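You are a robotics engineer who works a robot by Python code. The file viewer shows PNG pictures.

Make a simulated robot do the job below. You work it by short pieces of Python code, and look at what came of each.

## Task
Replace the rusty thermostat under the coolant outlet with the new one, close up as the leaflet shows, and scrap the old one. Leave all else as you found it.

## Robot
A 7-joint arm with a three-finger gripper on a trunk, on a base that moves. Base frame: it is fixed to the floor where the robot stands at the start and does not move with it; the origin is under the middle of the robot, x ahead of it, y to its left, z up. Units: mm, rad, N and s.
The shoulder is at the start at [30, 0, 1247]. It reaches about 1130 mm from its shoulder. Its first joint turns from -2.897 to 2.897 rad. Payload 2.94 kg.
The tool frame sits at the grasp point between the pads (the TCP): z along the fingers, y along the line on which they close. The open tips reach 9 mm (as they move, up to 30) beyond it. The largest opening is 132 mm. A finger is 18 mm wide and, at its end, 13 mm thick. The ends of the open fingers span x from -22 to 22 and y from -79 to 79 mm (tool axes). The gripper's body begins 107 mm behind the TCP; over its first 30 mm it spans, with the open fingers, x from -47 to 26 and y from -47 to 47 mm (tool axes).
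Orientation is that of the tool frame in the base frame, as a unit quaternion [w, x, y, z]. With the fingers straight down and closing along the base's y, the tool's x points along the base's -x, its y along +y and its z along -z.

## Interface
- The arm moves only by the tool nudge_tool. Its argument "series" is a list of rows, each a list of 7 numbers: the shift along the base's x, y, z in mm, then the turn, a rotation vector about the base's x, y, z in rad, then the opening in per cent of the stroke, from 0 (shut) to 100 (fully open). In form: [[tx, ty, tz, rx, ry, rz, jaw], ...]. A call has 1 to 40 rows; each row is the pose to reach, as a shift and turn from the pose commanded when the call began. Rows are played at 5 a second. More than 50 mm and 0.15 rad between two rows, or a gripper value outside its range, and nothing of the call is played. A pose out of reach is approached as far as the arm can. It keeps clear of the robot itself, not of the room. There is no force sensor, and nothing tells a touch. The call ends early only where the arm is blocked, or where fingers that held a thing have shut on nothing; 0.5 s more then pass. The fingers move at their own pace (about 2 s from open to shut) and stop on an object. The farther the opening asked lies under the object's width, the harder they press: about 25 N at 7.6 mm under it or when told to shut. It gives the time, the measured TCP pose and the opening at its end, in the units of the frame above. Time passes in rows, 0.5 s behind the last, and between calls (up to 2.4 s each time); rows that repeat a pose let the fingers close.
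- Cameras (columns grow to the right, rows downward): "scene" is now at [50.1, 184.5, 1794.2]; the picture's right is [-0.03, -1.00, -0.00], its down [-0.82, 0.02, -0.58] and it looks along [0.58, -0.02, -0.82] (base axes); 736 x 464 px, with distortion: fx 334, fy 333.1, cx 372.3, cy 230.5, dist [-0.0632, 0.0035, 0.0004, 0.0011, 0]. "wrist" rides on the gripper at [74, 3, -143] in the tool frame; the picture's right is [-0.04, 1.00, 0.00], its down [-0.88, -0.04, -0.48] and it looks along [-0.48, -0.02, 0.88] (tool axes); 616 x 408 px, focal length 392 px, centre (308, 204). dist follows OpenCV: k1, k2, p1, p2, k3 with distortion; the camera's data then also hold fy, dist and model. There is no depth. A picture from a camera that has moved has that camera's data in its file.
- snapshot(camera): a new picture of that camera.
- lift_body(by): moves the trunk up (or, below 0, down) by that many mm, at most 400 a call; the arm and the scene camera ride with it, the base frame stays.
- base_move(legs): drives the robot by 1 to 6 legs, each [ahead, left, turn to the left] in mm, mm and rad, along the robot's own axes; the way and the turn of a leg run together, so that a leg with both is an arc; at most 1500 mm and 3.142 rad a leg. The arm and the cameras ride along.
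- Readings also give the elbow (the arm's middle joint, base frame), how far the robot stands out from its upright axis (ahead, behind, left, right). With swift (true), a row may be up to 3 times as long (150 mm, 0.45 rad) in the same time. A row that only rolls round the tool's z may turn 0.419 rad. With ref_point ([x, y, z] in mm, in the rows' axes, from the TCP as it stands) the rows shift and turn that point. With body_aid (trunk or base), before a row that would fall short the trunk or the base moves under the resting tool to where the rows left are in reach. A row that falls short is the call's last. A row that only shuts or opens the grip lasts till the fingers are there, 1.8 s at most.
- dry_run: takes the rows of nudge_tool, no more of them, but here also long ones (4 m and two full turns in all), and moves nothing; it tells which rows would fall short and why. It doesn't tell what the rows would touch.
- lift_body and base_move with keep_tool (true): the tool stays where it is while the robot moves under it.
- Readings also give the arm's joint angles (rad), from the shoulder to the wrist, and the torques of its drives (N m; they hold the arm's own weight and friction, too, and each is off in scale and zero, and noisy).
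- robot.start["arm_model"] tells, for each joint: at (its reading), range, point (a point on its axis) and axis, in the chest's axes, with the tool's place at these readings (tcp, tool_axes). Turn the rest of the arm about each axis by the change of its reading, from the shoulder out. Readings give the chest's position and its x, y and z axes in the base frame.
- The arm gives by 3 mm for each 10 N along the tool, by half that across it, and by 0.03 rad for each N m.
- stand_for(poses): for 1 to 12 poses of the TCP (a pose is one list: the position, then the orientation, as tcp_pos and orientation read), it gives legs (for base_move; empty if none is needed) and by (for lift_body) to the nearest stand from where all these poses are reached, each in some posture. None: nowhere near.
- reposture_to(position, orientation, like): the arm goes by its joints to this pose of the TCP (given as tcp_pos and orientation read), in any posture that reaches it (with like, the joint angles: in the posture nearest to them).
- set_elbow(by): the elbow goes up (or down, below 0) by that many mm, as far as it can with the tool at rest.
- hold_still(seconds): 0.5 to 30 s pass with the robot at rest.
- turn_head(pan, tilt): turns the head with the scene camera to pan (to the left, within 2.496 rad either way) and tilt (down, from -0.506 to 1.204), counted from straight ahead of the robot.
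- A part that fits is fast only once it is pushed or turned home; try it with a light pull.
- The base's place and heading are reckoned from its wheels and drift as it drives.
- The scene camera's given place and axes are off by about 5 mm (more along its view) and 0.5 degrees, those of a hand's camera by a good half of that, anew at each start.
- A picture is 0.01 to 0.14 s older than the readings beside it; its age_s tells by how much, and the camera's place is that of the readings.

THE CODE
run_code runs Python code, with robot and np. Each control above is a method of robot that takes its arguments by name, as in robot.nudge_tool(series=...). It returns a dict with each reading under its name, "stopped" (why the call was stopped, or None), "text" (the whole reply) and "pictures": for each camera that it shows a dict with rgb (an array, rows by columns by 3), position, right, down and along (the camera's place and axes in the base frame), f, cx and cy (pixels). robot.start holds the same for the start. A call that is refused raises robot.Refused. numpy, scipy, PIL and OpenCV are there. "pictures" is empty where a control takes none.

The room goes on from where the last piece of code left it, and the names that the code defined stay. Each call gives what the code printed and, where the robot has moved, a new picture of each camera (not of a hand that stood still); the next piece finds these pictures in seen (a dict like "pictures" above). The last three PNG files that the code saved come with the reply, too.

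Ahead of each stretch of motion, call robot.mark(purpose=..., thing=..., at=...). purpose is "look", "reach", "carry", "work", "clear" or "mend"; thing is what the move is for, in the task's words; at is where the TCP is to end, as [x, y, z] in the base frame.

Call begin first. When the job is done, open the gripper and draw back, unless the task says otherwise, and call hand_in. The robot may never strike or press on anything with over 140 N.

Request:
begin()

```text
The code runs in /workdir/runs/start0.
time: 0.0
tcp_pos: [380.0, -371.2, 1043.4]
orientation: [0.0, 0.001, 1.0, 0.0]
gripper_width: 131.9
joint angles: [0.817, 0.218, 0.449, 1.813, 0.002, 0.658, -0.817]
joint torques: [-0.66, -22.53, -18.68, -8.03, -0.1, 0.12, -0.11]
elbow: [175.9, -159.5, 1615.2]
trunk travel left (down, up): [-311.0, 229.0]
robot x, y, heading: [-0.7, 0.4, 0.003]
stands out: [447.0, 270.0, 270.0, 459.0]
chest position: [4.2, -1.7, 1246.2]
chest axes: [[1.0, 0.0, -0.0031], [0.0, 1.0, 0.0018], [0.0031, -0.0018, 1.0]]
head pan, tilt: [-0.03, 0.953]
at 0 s; pictures: scene, wrist
```

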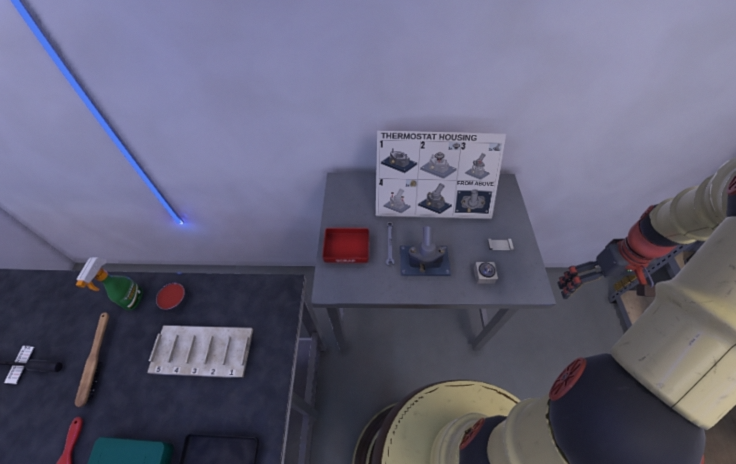

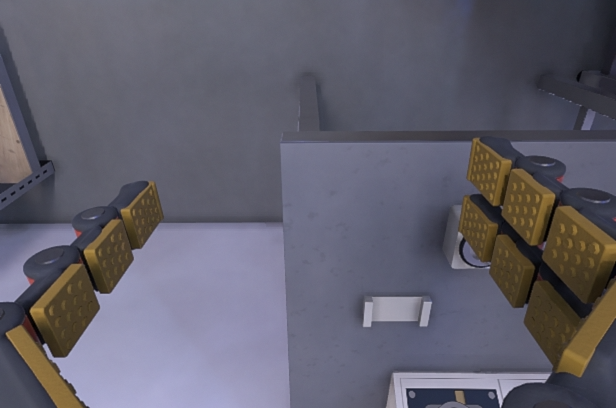

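```python
from PIL import Image
import cv2
print(robot.start.keys())
print(robot.start['arm_model'])
p=robot.start['pictures']
for k in p:
    print(k,{a:b for a,b in p[k].items() if a!='rgb'})
def crop(pic,box,s,name):
    im=Image.fromarray(pic['rgb'] if isinstance(pic,dict) else pic).crop(box)
    im=im.resize((int(im.width*s),int(im.height*s)),Image.BICUBIC); im.save(name)
crop(p['scene'],(365,120,515,225),8,'a.png')
crop(p['scene'],(310,205,560,315),5,'b.png')
```

```text
dict_keys(['stopped', 'text', 'time', 'tcp_pos', 'orientation', 'gripper_width', 'joint angles', 'joint torques', 'elbow', 'trunk travel left (down, up)', 'robot x, y, heading', 'stands out', 'chest position', 'chest axes', 'head pan, tilt', 'pictures', 'arm_model'])
{'at': [0.81647, 0.21904, 0.44925, 1.81305, 0.0014, 0.65834, -0.81751], 'range': [[-2.86234, 2.86234], [-1.46608, 2.05949], [-0.45379, 1.65806], [0.03491, 2.56563], [-2.86234, 2.86234], [-2.00713, 2.00713], [-3.00197, 3.00197]], 'point': [[26.6, 2.0, -176.8], [26.1, 2.3, 1.2], [58.6, -32.7, 219.6], [175.4, -157.2, 369.9], [253.6, -240.3, 291.5], [372.2, -366.2, 70.5], [372.6, -366.4, 0.5]], 'axis': [[0.0031, -0.0018, -1.0], [0.7287, 0.6848, 0.001], [0.7287, 0.6848, 0.001], [0.7287, 0.6848, 0.001], [0.4226, -0.4485, -0.7876], [0.7295, 0.684, 0.0019], [0.0052, -0.0028, -1.0]], 'slides': [False, False, False, False, False, False, False], 'tcp': [373.6, -366.9, -197.5], 'tool_axes': [[-1.0, 0.0, -0.0052], [0.0001, 1.0, -0.0028], [0.0052, -0.0028, -1.0]]}
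scene {'position': array([  50.1,  184.5, 1794.2]), 'right': array([-0.0293, -0.9996, -0.0017]), 'down': array([-0.8169,  0.0249, -0.5763]), 'along': array([ 0.5761, -0.0155, -0.8173]), 'f': 334.0, 'cx': 372.3, 'cy': 230.5, 'fy': 333.1, 'dist': array([-0.0632,  0.0035,  0.0004,  0.0011,  0.    ]), 'model': 'radial', 'age_s': 0.102}
wrist {'position': array([ 306.4, -367.3, 1184.9]), 'right': array([4.220e-02, 9.991e-01, 1.000e-04]), 'down': array([ 0.8791, -0.0371,  0.4752]), 'along': array([ 0.4748, -0.02  , -0.8799]), 'f': 391.6, 'cx': 308.0, 'cy': 204.0, 'age_s': 0.112}
at 0 s; pictures: a.png, b.png
```

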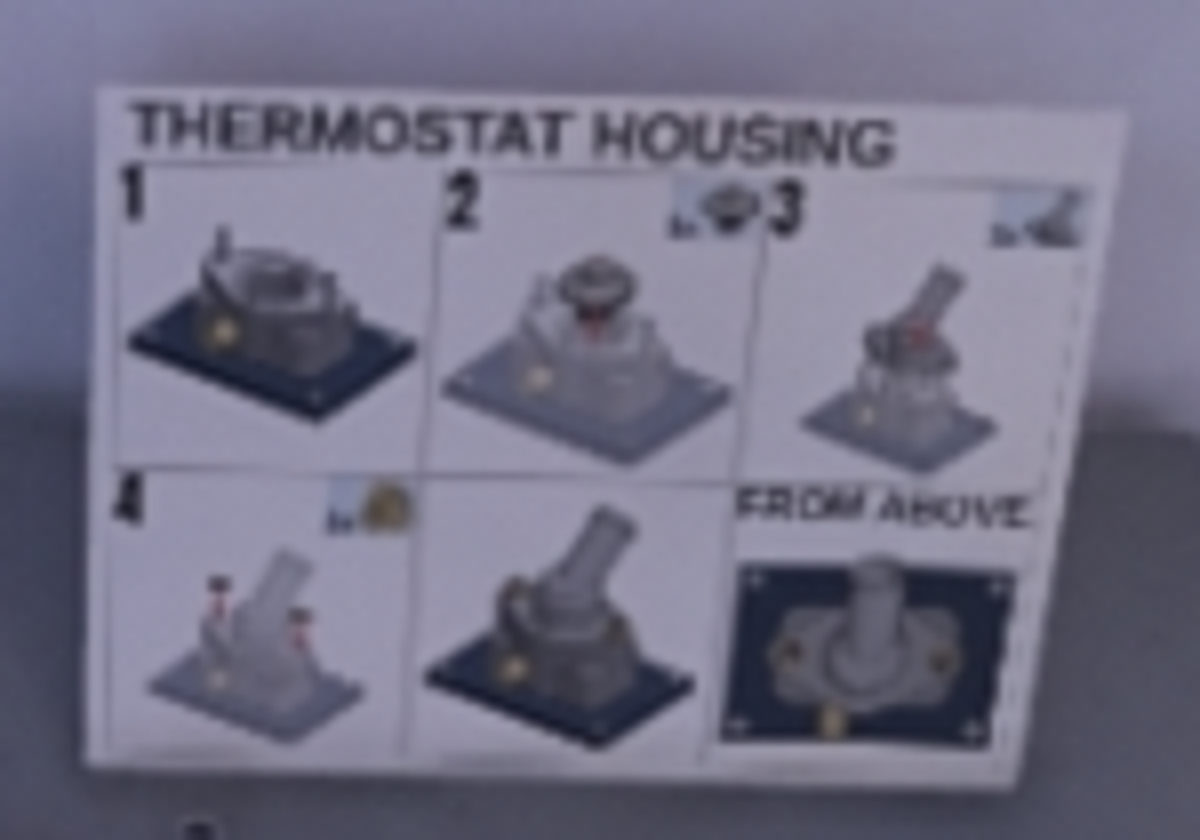

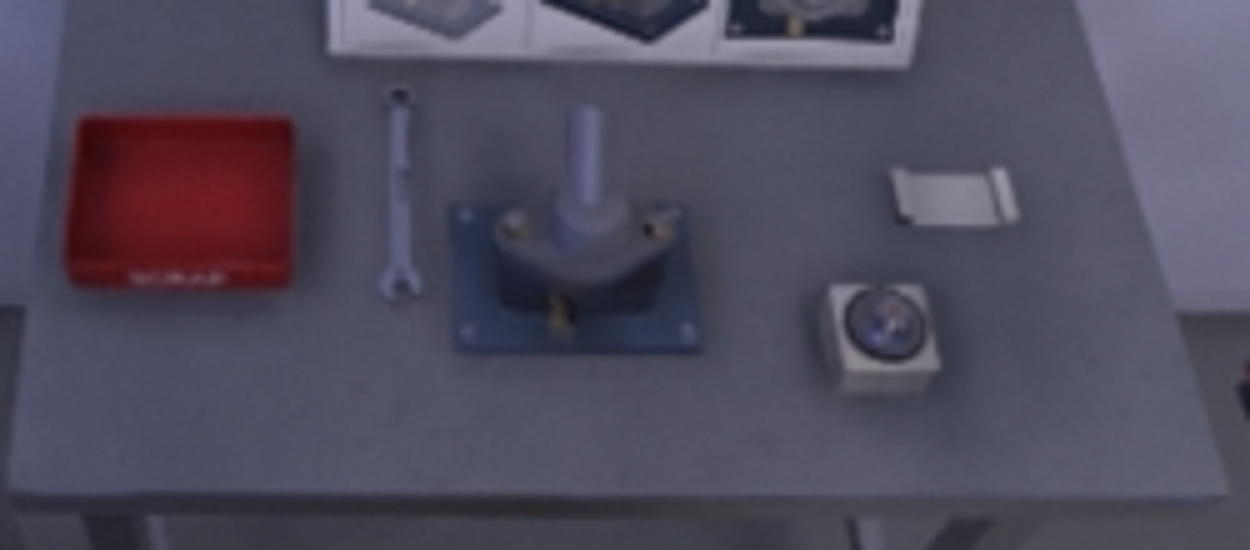

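```python
from scipy.spatial.transform import Rotation as Rot
def ray(pic,u,v):
    if 'dist' in pic:
        K=np.array([[pic['f'],0,pic['cx']],[0,pic['fy'],pic['cy']],[0,0,1]])
        x,y=cv2.undistortPoints(np.array([[[u,v]]],float),K,np.array(pic['dist']))[0,0]
    else:
        x,y=(u-pic['cx'])/pic['f'],(v-pic['cy'])/pic['f']
    d=x*pic['right']+y*pic['down']+pic['along']
    return np.array(pic['position'],float),d/np.linalg.norm(d)
def onz(pic,u,v,z):
    o,d=ray(pic,u,v); return o+d*(z-o[2])/d[2]
def tri(*obs):
    A=np.zeros((3,3));b=np.zeros(3);rs=[]
    for pic,u,v in obs:
        o,d=ray(pic,u,v);M=np.eye(3)-np.outer(d,d);A+=M;b+=M@o;rs.append((o,M))
    x=np.linalg.solve(A,b)
    return x,[round(float(np.linalg.norm(M@(x-o))),1) for o,M in rs]
def proj(pic,P):
    q=np.array(P,float)-pic['position']
    x=q@pic['right']/(q@pic['along']);y=q@pic['down']/(q@pic['along'])
    if 'dist' in pic:
        k1,k2,p1,p2,k3=pic['dist'];r2=x*x+y*y;k=1+k1*r2+k2*r2*r2
        x,y=x*k+2*p1*x*y+p2*(r2+2*x*x),y*k+p1*(r2+2*y*y)+2*p2*x*y
        return np.stack([pic['cx']+pic['f']*x,pic['cy']+pic['fy']*y],-1)
    return np.stack([pic['cx']+pic['f']*x,pic['cy']+pic['f']*y],-1)
def snap(cam,n=1):
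    ps=[robot.snapshot(camera=cam)['pictures'][cam] for i in range(n)]
    q=dict(ps[-1]);q['rgb']=np.mean([a['rgb'] for a in ps],0).round().astype(np.uint8);return q
from PIL import ImageDraw
def zoom(pic,box,s,name,gain=1.0,step=10,pts=None):
    a=np.clip(pic['rgb'].astype(float)*gain,0,255).astype(np.uint8)
    im=Image.fromarray(a).crop(box);im=im.resize((int(im.width*s),int(im.height*s)),Image.BICUBIC)
    d=ImageDraw.Draw(im)
    for u in range((box[0]//step+1)*step,box[2],step):
        x=(u-box[0]+.5)*s;d.line([(x,0),(x,8)],fill='yellow');d.text((x-8,9),str(u),fill='yellow')
    for v in range((box[1]//step+1)*step,box[3],step):
        y=(v-box[1]+.5)*s;d.line([(0,y),(8,y)],fill='yellow');d.text((10,y-5),str(v),fill='yellow')
    if pts is not None:
        for u,v in pts:
            x=(u-box[0]+.5)*s;y=(v-box[1]+.5)*s;d.ellipse([x-1.2,y-1.2,x+1.2,y+1.2],fill='lime')
    im.save(name)
np.set_printoptions(precision=3,suppress=True)
S0=snap('scene',6);W0=snap('wrist',3)
zoom(S0,(380,215,520,295),9,'a.png',1.6)
zoom(W0,(270,120,570,408),3.5,'b.png',1.3,20)
print(tri((S0,555,304),(W0,281,142)))
```

```text
(array([ 434.756, -398.918,  820.228]), [1.3, 1.3])
at 0 s; pictures: a.png, b.png
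```

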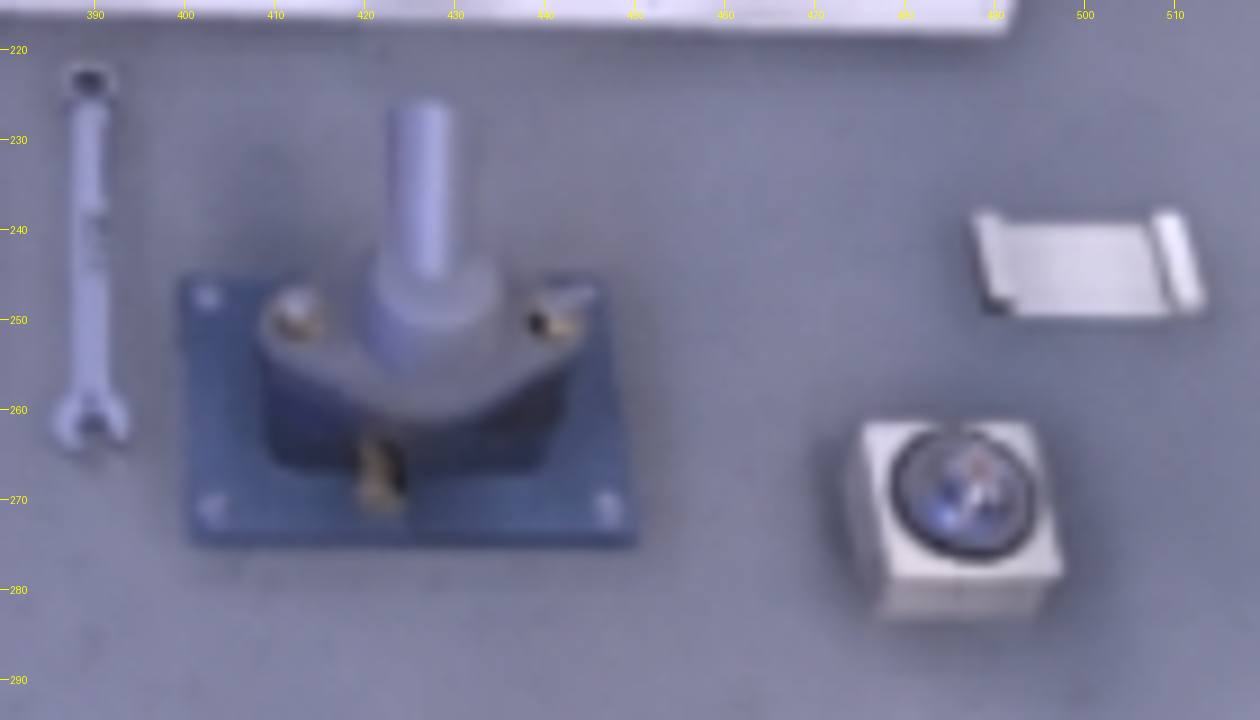

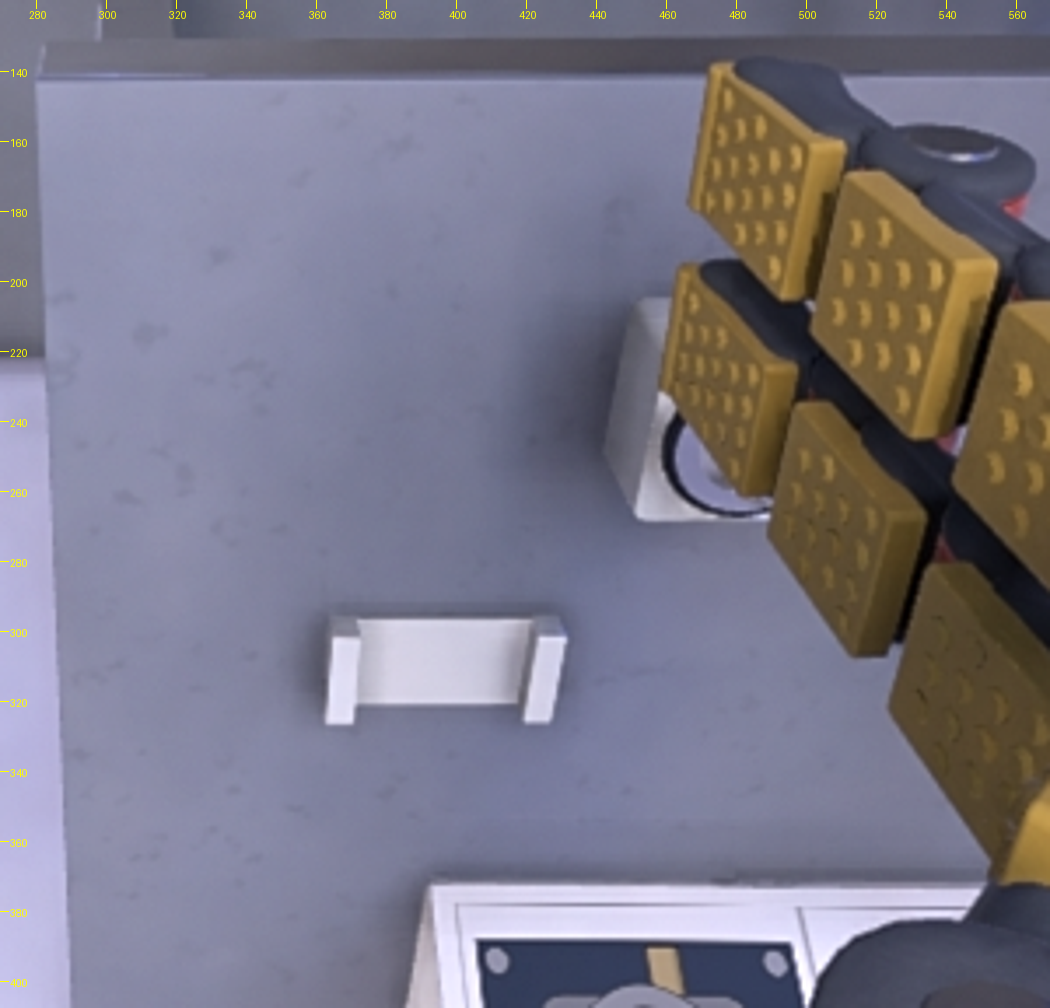

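```python
print(tri((S0,510.3,238),(W0,362.3,325.8)), tri((S0,487.5,238.2),(W0,426.5,325.5)), tri((S0,513.3,248.3),(W0,363.5,300.5)))
print('box corner',tri((S0,494,261.3),(W0,451,267.5)))
print('leaflet',tri((S0,492,218.3),(W0,392.3,371.8)))
ZT=820
for n,(u,v,z) in dict(pl1=(399.3,245,826),pl2=(446.5,245.3,826),pl3=(450,274.5,826),pl4=(400.3,274.5,826),nutL=(412,249.5,885),nutR=(440.5,250,885),wr1=(389.3,223.5,822),wr2=(389.6,262,822),new=(486.5,269.3,855),bin1=(325,228,855),bin2=(369,228,855),bin3=(368,257,855),bin4=(323,257,855),tabL=(311.5,303.5,820),tabB=(327,172,820),leafL=(375.5,216,820)).items():
    print(n,onz(S0,u,v,z))
zoom(S0,(370,125,512,222),9,'a.png',1.4)
zoom(W0,(0,0,616,408),2,'b.png',1.3,50)
```

```text
(array([ 681.225, -315.944,  825.996]), [3.9, 3.9]) (array([ 683.369, -234.991,  826.092]), [3.3, 3.3]) (array([ 638.475, -315.271,  826.485]), [3.4, 3.4])
box corner (array([ 575.744, -225.717,  849.6  ]), [4.1, 4.1])
leaflet (array([ 772.013, -272.455,  823.288]), [3.7, 3.7])
pl1 [668.533  75.056 826.   ]
pl2 [662.237 -87.597 826.   ]
pl3 [549.252 -81.427 826.   ]
pl4 [554.545  80.401 826.   ]
nutL [612.459  42.337 885.   ]
nutR [607.699 -48.906 885.   ]
wr1 [764.549 103.729 822.   ]
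wr2 [604.59  112.096 822.   ]
new [ 548.808 -193.919  855.   ]
bin1 [727.762 330.248 855.   ]
bin2 [723.079 177.788 855.   ]
bin3 [606.636 183.807 855.   ]
bin4 [610.933 330.73  855.   ]
tabL [464.461 363.07  820.   ]
tabB [1036.014  342.752  820.   ]
leafL [801.92  152.331 820.   ]
at 0 s; pictures: a.png, b.png
```

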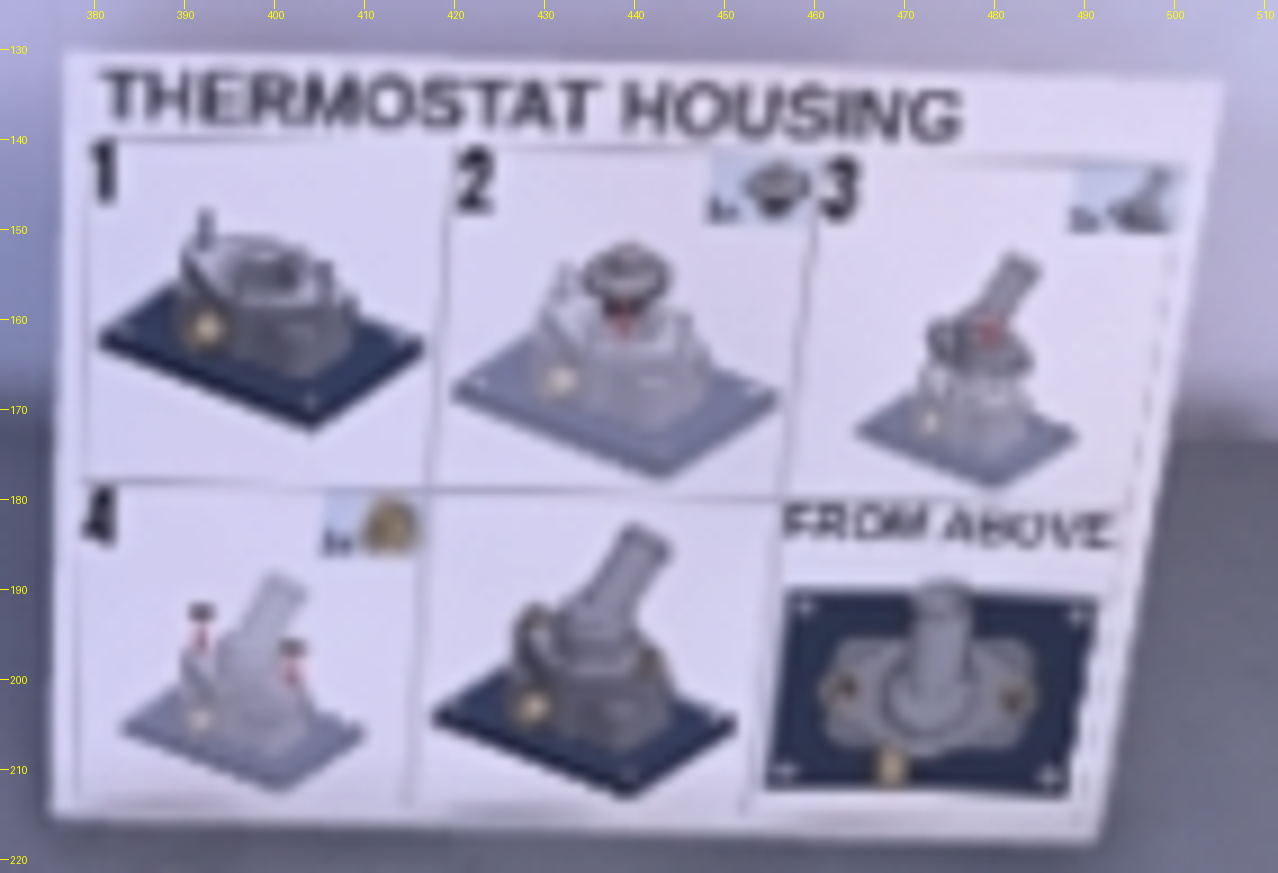

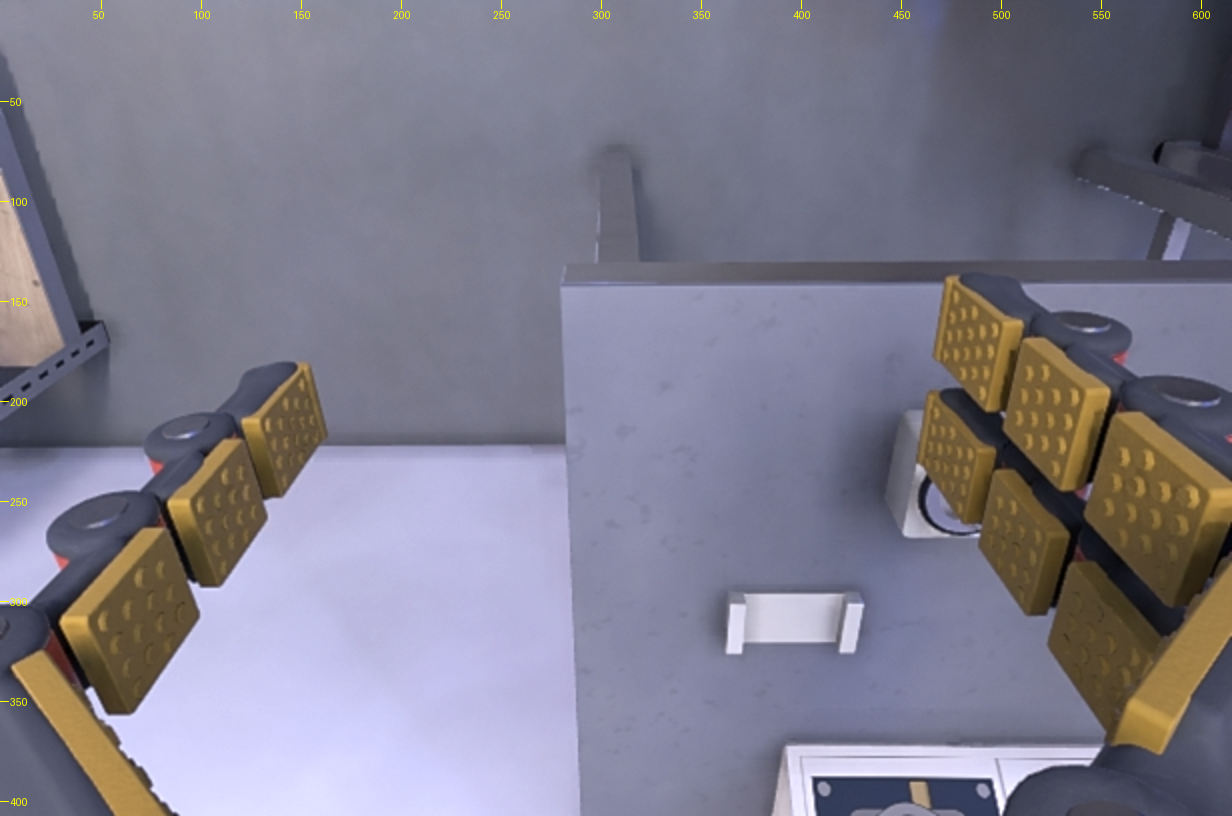

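```python
def q2R(q): return Rot.from_quat([q[1],q[2],q[3],q[0]])
def R2q(R):
    q=R.as_quat();return [q[3],q[0],q[1],q[2]]
R0=Rot.from_matrix(np.diag([-1.,1,-1]))
def Rz(a): return Rot.from_rotvec([0,0,a])
def Ry(a): return Rot.from_rotvec([0,a,0])
def Rx(a): return Rot.from_rotvec([a,0,0])
class C: pass
C.p=np.array(robot.start['tcp_pos'],float);C.R=q2R(robot.start['orientation']);C.j=100.
def plan(wps,p=None,R=None,j=None):
    # wps: list of (pos,R,jaw%,mm per row[,rad per row]) or int (repeat)
    p=C.p.copy();R=C.R;j=C.j;rows=[]
    for w in wps:
        if isinstance(w,int):
            rows+= [(p,R,j)]*w; continue
        p1=p if w[0] is None else np.array(w[0],float);R1=R if w[1] is None else w[1];j1=j if w[2] is None else w[2]
        v=w[3] if len(w)>3 else 40; av=w[4] if len(w)>4 else 0.13
        rv=(R1*R.inv()).as_rotvec()
        n=max(1,int(np.ceil(np.linalg.norm(p1-p)/v-1e-6)),int(np.ceil(np.linalg.norm(rv)/av-1e-6)))
        for i in range(1,n+1):
            t=i/n;rows.append((p+(p1-p)*t,Rot.from_rotvec(rv*t)*R,j+(j1-j)*t))
        p,R,j=p1,R1,j1
    return rows
def ser(rows):
    return [[*map(float,p-C.p),*map(float,(R*C.R.inv()).as_rotvec()),float(j)] for p,R,j in rows]
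LOG=[]
def show(r):
    e=(q2R(r['orientation'])*C.R.inv()).as_rotvec()
    print('t',r['time'],'stop',r['stopped'],'tcp',r['tcp_pos'],'err',np.round(np.array(r['tcp_pos'])-C.p,1),np.round(e,3),'w',r['gripper_width'])
    print('   q',r['joint angles'],'tau',r['joint torques'])
def play(rows,quiet=False,**kw):
    for i in range(0,len(rows),40):
        ch=rows[i:i+40]
        r=robot.nudge_tool(series=ser(ch),**kw)
        C.p,C.R,C.j=ch[-1][0].copy(),ch[-1][1],ch[-1][2]
        C.r=r;LOG.append({k:v for k,v in r.items() if k!='pictures'})
        if r['stopped']:
            print(r['text']);break
    if not quiet: show(r)
    return r
def go(*wps,**kw): return play(plan(wps),**kw)
def dry(*wps): print(robot.dry_run(series=ser(plan(wps)))['text'])
def J(mm): return mm/132*100
w=([600,-70,1040],Ry(-0.5)*R0,100,40)
dry(w)
robot.mark(purpose='look',thing='leaflet',at=w[0])
r=go(w)
print(r['text'], r['pictures'].keys())
W1=snap('wrist',4)
Image.fromarray(W1['rgb'][::-1,::-1]).resize((1540,1020),Image.BICUBIC).save('a.png')
```

```text
every row is in reach
t 3.2 stop None tcp [598.2, -68.8, 1041.4] err [-1.8  1.2  1.4] [0.001 0.003 0.002] w 131.9
   q [0.159, -0.024, 0.787, 1.798, 0.759, 0.115, -0.897] tau [0.0, -19.63, -19.97, -8.72, 0.12, -0.55, -0.09]
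time: 3.2
tcp_pos: [598.2, -68.8, 1041.4]
orientation: [0.246, -0.001, 0.969, 0.001]
gripper_width: 131.9
joint angles: [0.159, -0.024, 0.787, 1.798, 0.759, 0.115, -0.897]
joint torques: [0.0, -19.63, -19.97, -8.72, 0.12, -0.55, -0.09]
elbow: [207.8, -26.3, 1601.6]
joints allow a turn about the tool's z of: [5.411, -2.618]
trunk travel left (down, up): [-311.0, 229.0]
robot x, y, heading: [-0.7, 0.4, 0.003]
stands out: [621.0, 270.0, 272.0, 270.0]
chest position: [5.1, 0.2, 1246.3]
chest axes: [[1.0, 0.0, -0.0039], [0.0, 1.0, -0.0005], [0.0039, 0.0005, 1.0]]
head pan, tilt: [-0.03, 0.953] dict_keys([])
at 3 s; pictures: scene, wrist, a.png
```

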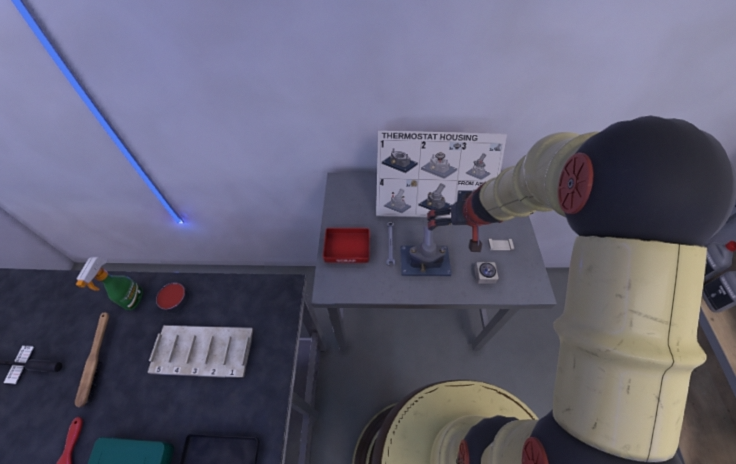

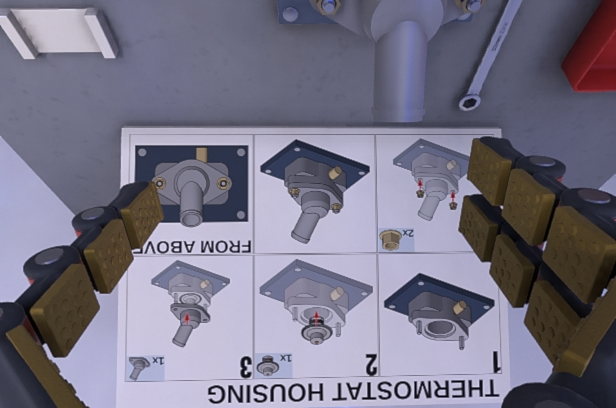

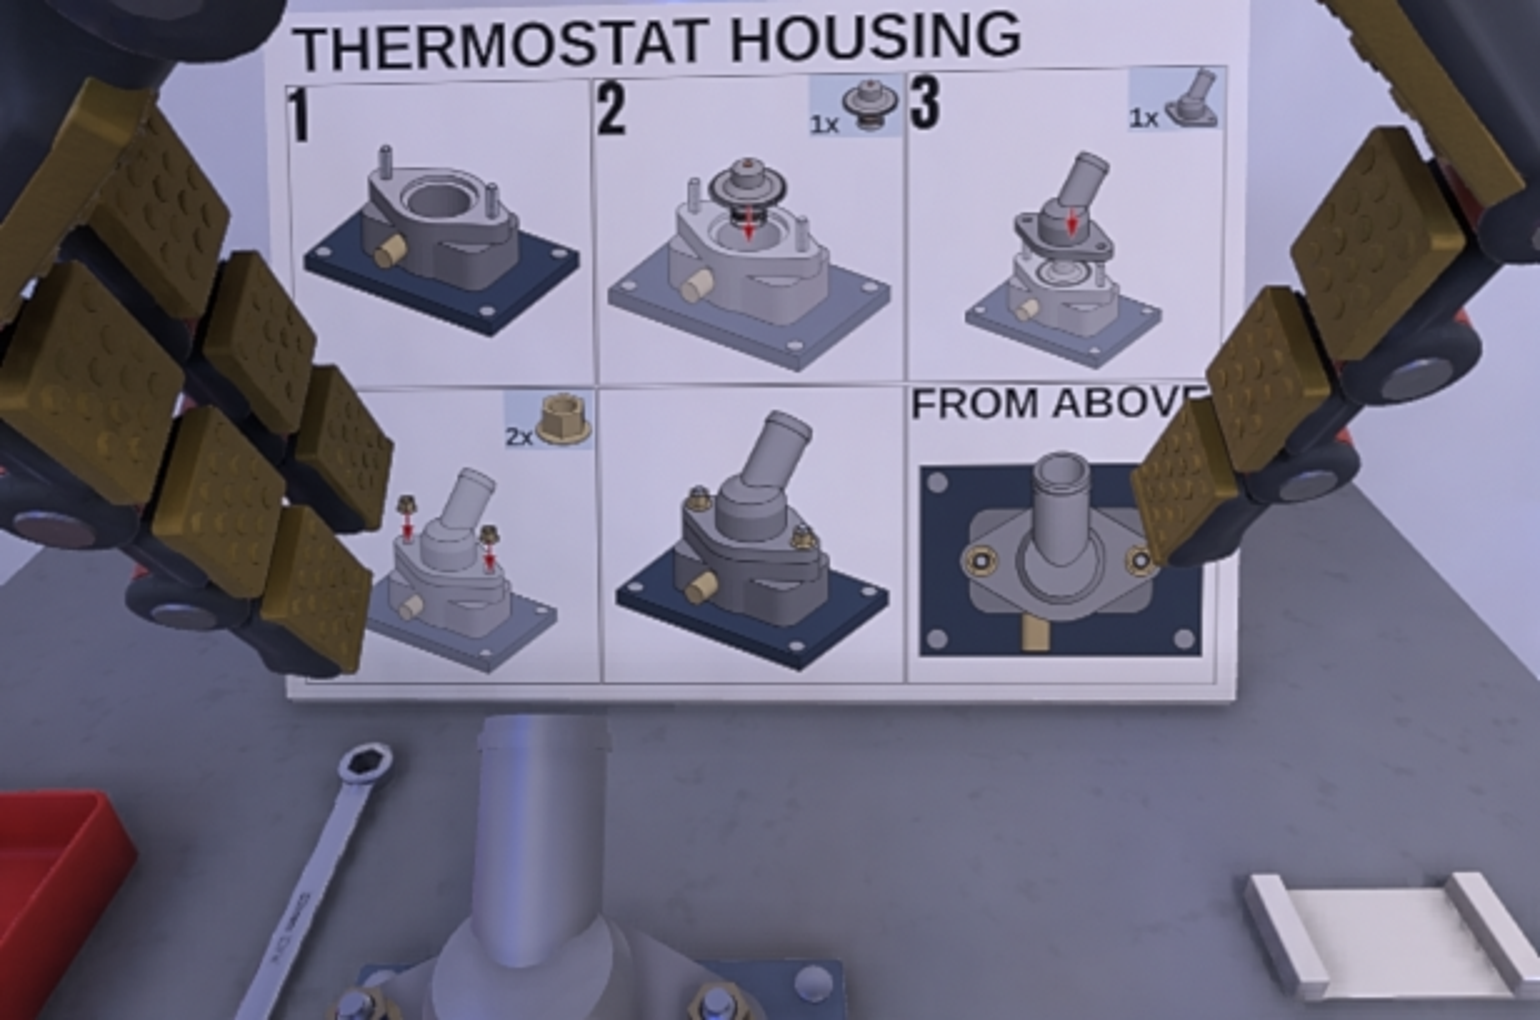

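```python
zoom(W1,(270,0,540,130),5,'a.png',1.4)
im=Image.fromarray(W1['rgb'][::-1,::-1]).crop((110,20,500,280));im.resize((1560,1040),Image.LANCZOS).save('b.png')
S1=snap('scene',6)
zoom(S1,(380,195,520,295),9,'c.png',1.6)
print(tri((W1,328.5,8),(S0,441.2,248.3)),tri((W1,474,5),(S0,412.3,248)))
```

```text
(array([609.806, -51.352, 887.497]), [2.3, 2.3]) (array([611.034,  41.885, 890.903]), [2.9, 2.9])
at 3 s; pictures: a.png, b.png, c.png
```

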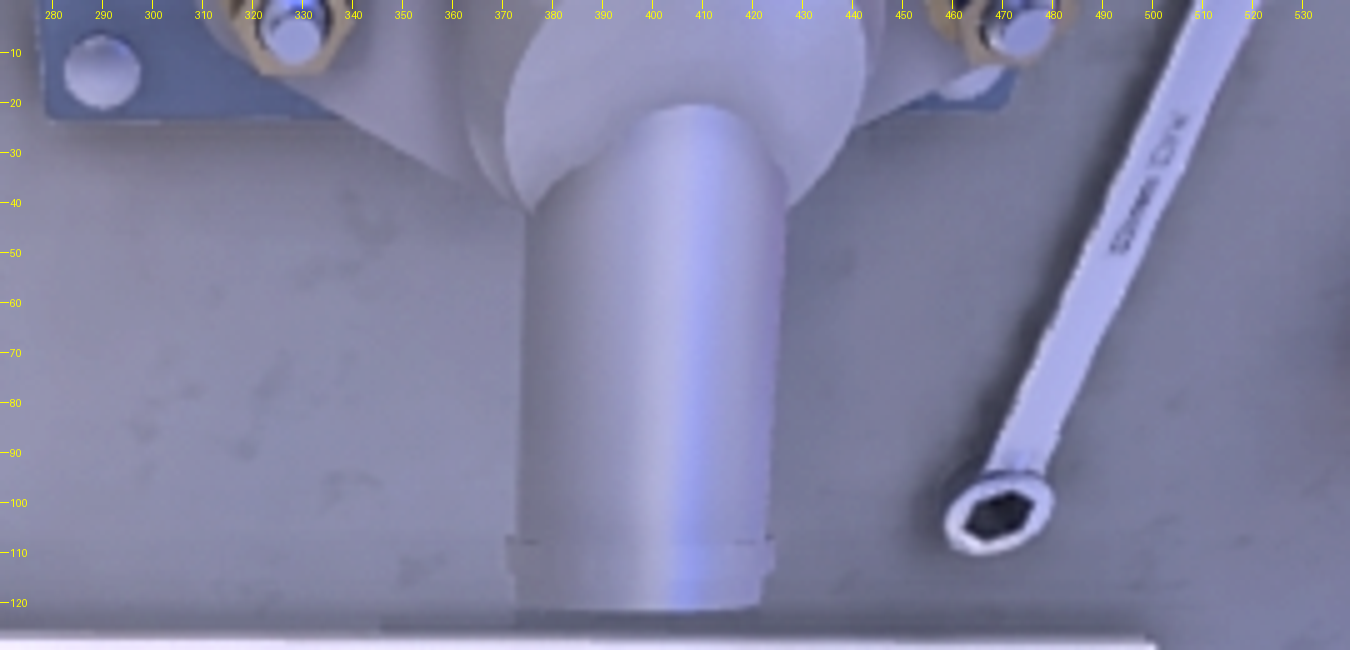

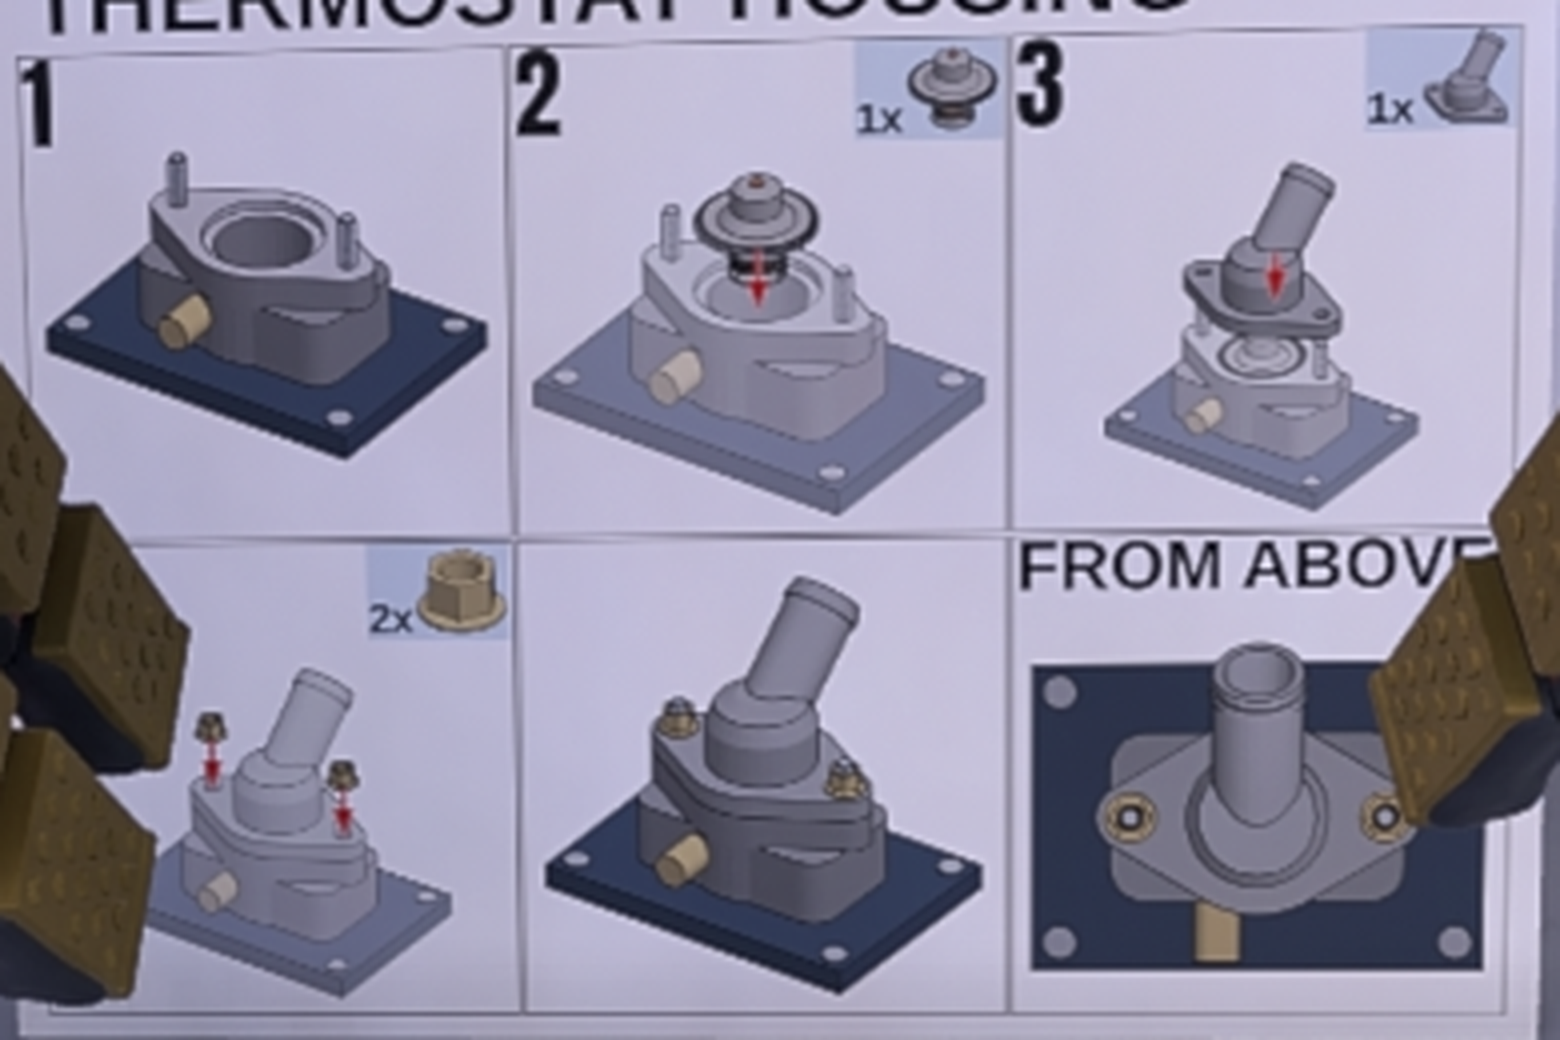

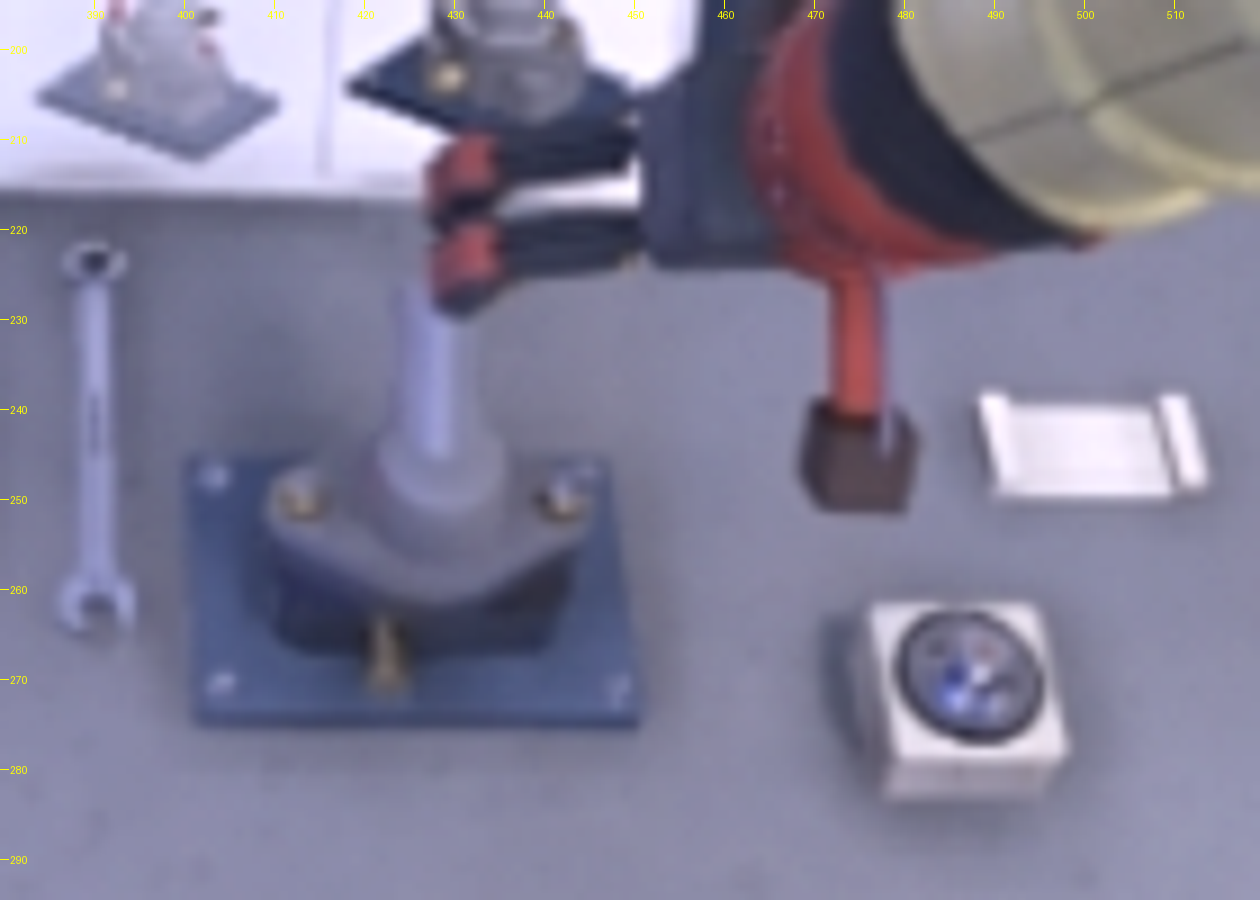

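```python
print('pipe top',tri((W1,397,121.5),(S0,426,225.7)))
print('ring',tri((W1,469,102.5),(S0,389.3,223.3)))
w=([608,-75,985],Rz(np.pi/2)*R0,J(30),40)
dry(w)
```

```text
pipe top (array([672.572,  -3.904, 928.277]), [1.4, 1.4])
ring (array([766.722, 104.099, 814.894]), [3.3, 3.3])
every row is in reach
at 3 s; pictures: scene, wrist
```

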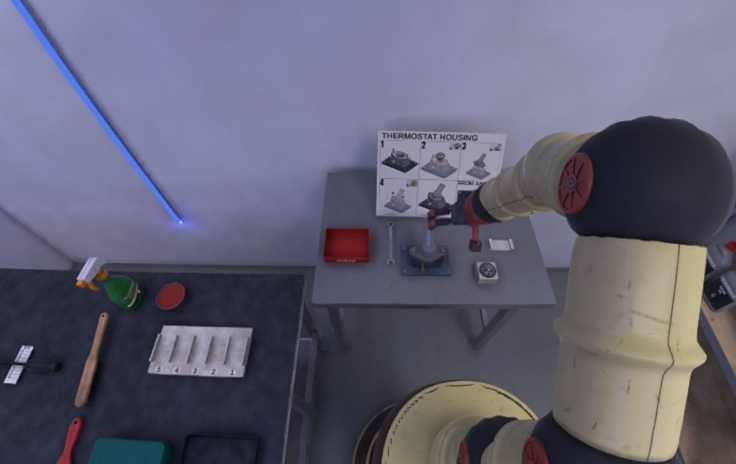

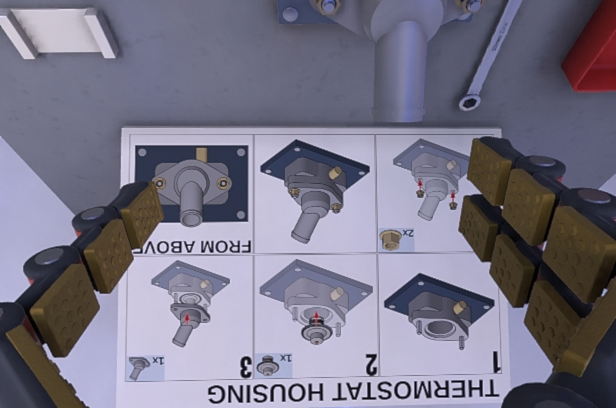

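```python
robot.mark(purpose='reach',thing='right nut of the coolant outlet',at=[608,-58,985])
r=go(([608,-58,985],Rz(np.pi/2)*R0,J(30),40))
W2=snap('wrist',4);S2=snap('scene',6)
zoom(W2,(0,0,616,408),2.4,'a.png',1.3,50)
zoom(S2,(380,175,540,295),7,'c.png',1.6)
```

```text
t 6.4 stop None tcp [607.6, -56.2, 987.1] err [-0.4  1.8  2.1] [ 0.001 -0.001  0.006] w 29.7
   q [0.101, 0.323, 0.648, 1.48, 0.007, 0.684, -1.681] tau [-0.14, -27.11, -21.54, -7.91, -0.1, -0.08, -0.06]
at 6 s; pictures: scene, wrist, a.png, c.png
```

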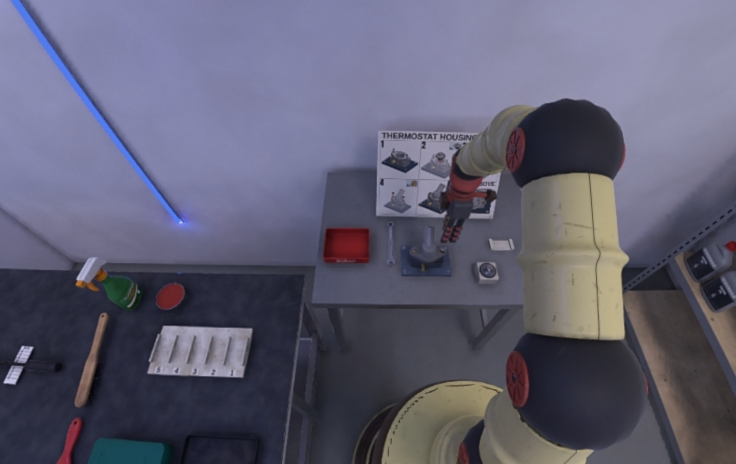

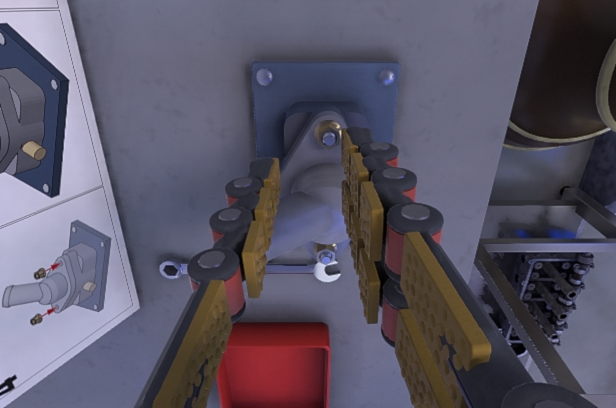

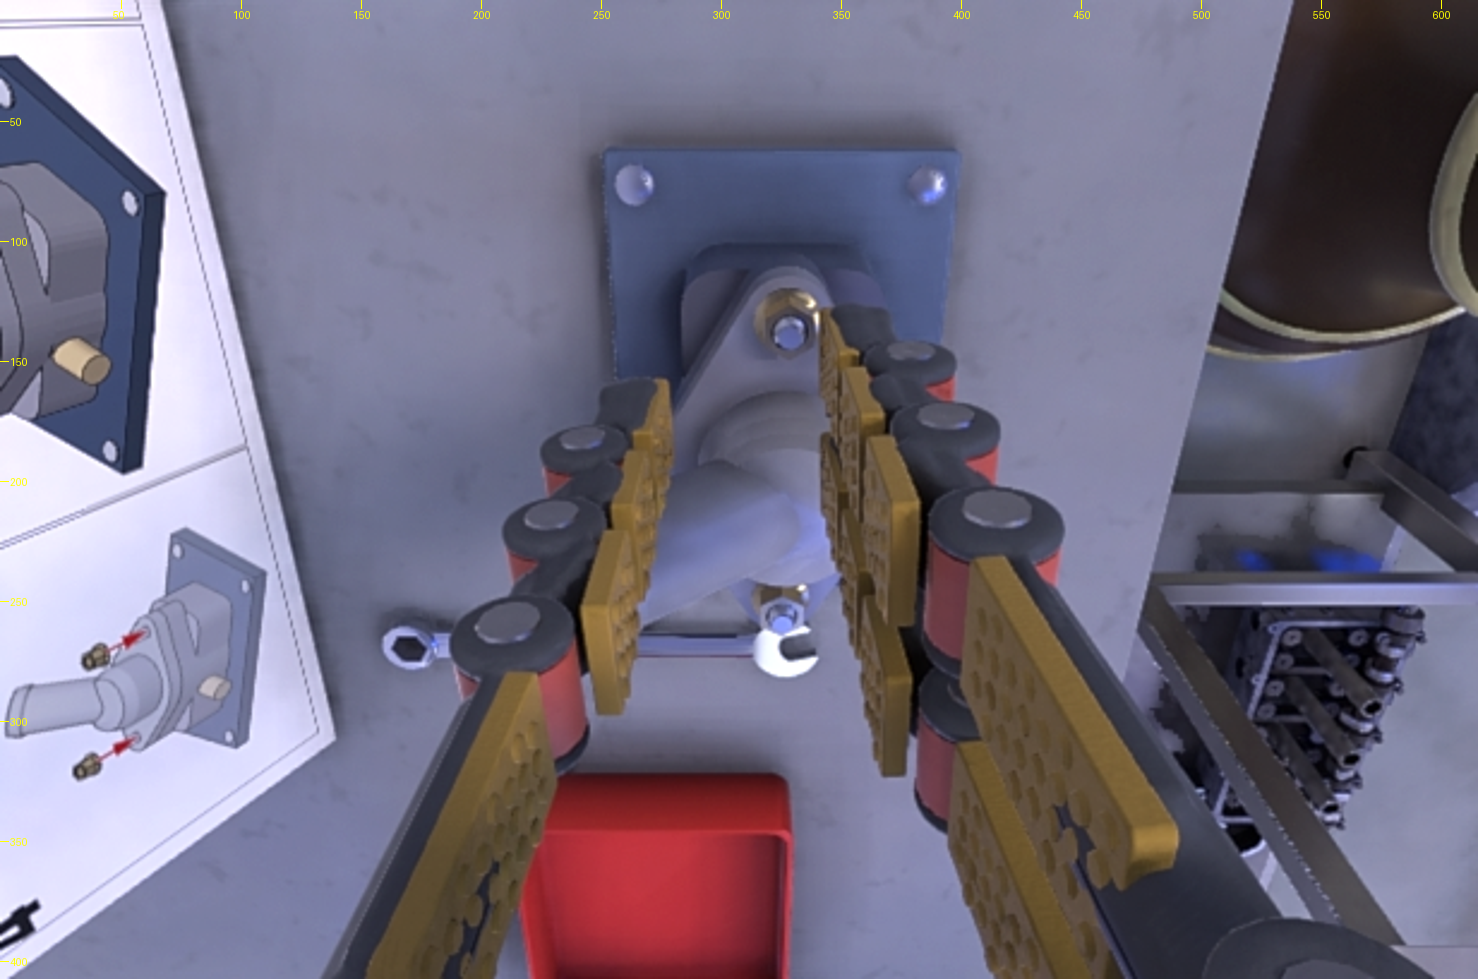

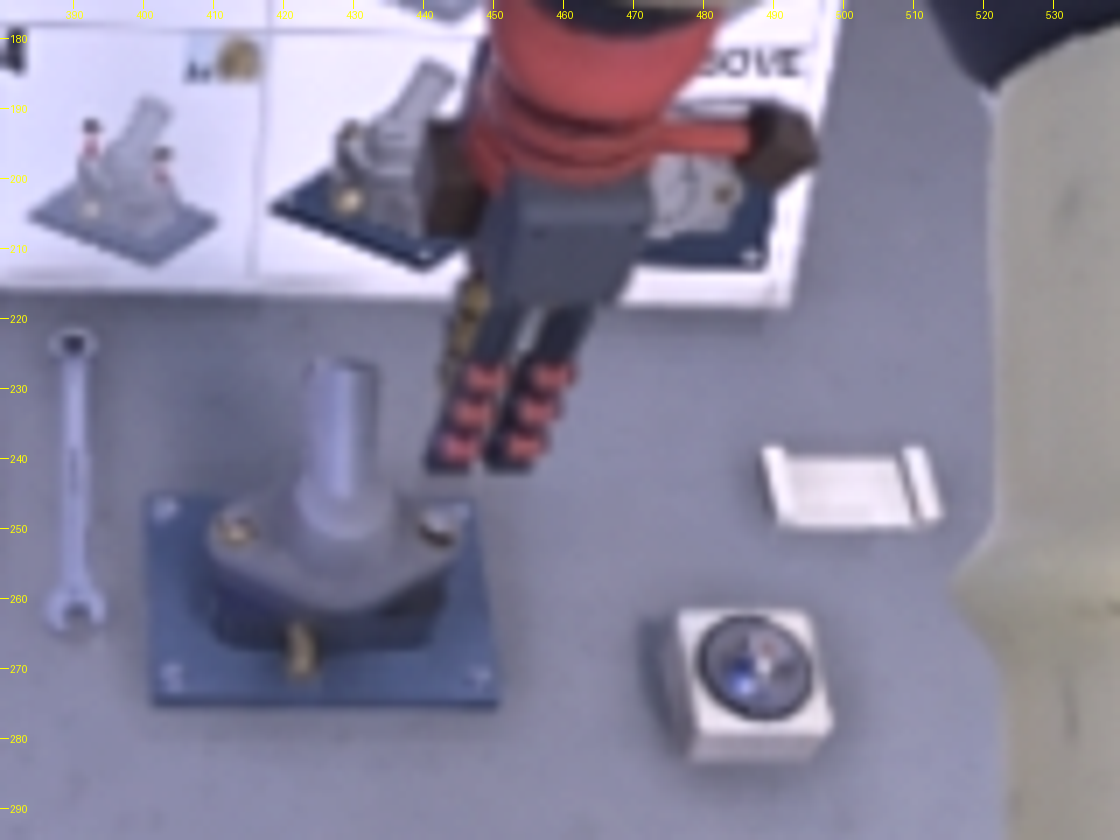

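```python
zoom(W2,(245,105,395,225),9,'a.png',1.5)
zoom(W2,(150,225,360,295),7,'b.png',1.5)
zoom(W0,(440,125,560,275),7,'c.png',1.5)
print('studR',tri((W1,328.3,7.7),(W2,327.7,138.3)))
print('studL',tri((W1,474,5.3),(W2,324.5,257.5)))
print('ring',tri((W1,469,102.5),(W2,169.5,269)))
print('rivet',tri((W1,289.7,14),(W2,263.5,76.5)))
print('plate corner',tri((W1,278.5,23.5),(W2,252,62)))
print('leaflet corner L',tri((W1,501,128),(W2,140,307)))
print('leaflet corner R',tri((W1,121.5,127.5),(W0,392.3,371.8)))
for W in (W0,W1,W2): print(W['position'],W['right'],W['down'],W['along'],W['f'])
```

```text
studR (array([594.88 , -52.794, 908.116]), [0.1, 0.1])
studL (array([598.222,  34.128, 907.184]), [0.1, 0.1])
ring (array([740.175,  91.661, 839.008]), [0.6, 0.6])
rivet (array([636.583, -78.337, 843.952]), [0.9, 0.9])
plate corner (array([643.801, -88.009, 843.935]), [0.5, 0.5])
leaflet corner L (array([779.437, 137.98 , 838.159]), [0.5, 0.5])
leaflet corner R (array([ 766.682, -271.817,  824.58 ]), [1.1, 1.1])
[ 306.4 -367.3 1184.9] [0.042 0.999 0.   ] [ 0.879 -0.037  0.475] [ 0.475 -0.02  -0.88 ] 391.6
[ 463.6  -65.  1131.5] [0.036 0.999 0.022] [ 0.545 -0.038  0.838] [ 0.838 -0.018 -0.546] 391.6
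[ 603.6 -129.5 1129.1] [-0.999  0.037 -0.   ] [0.033 0.877 0.479] [ 0.018  0.478 -0.878] 391.6
at 6 s; pictures: a.png, b.png, c.png
```

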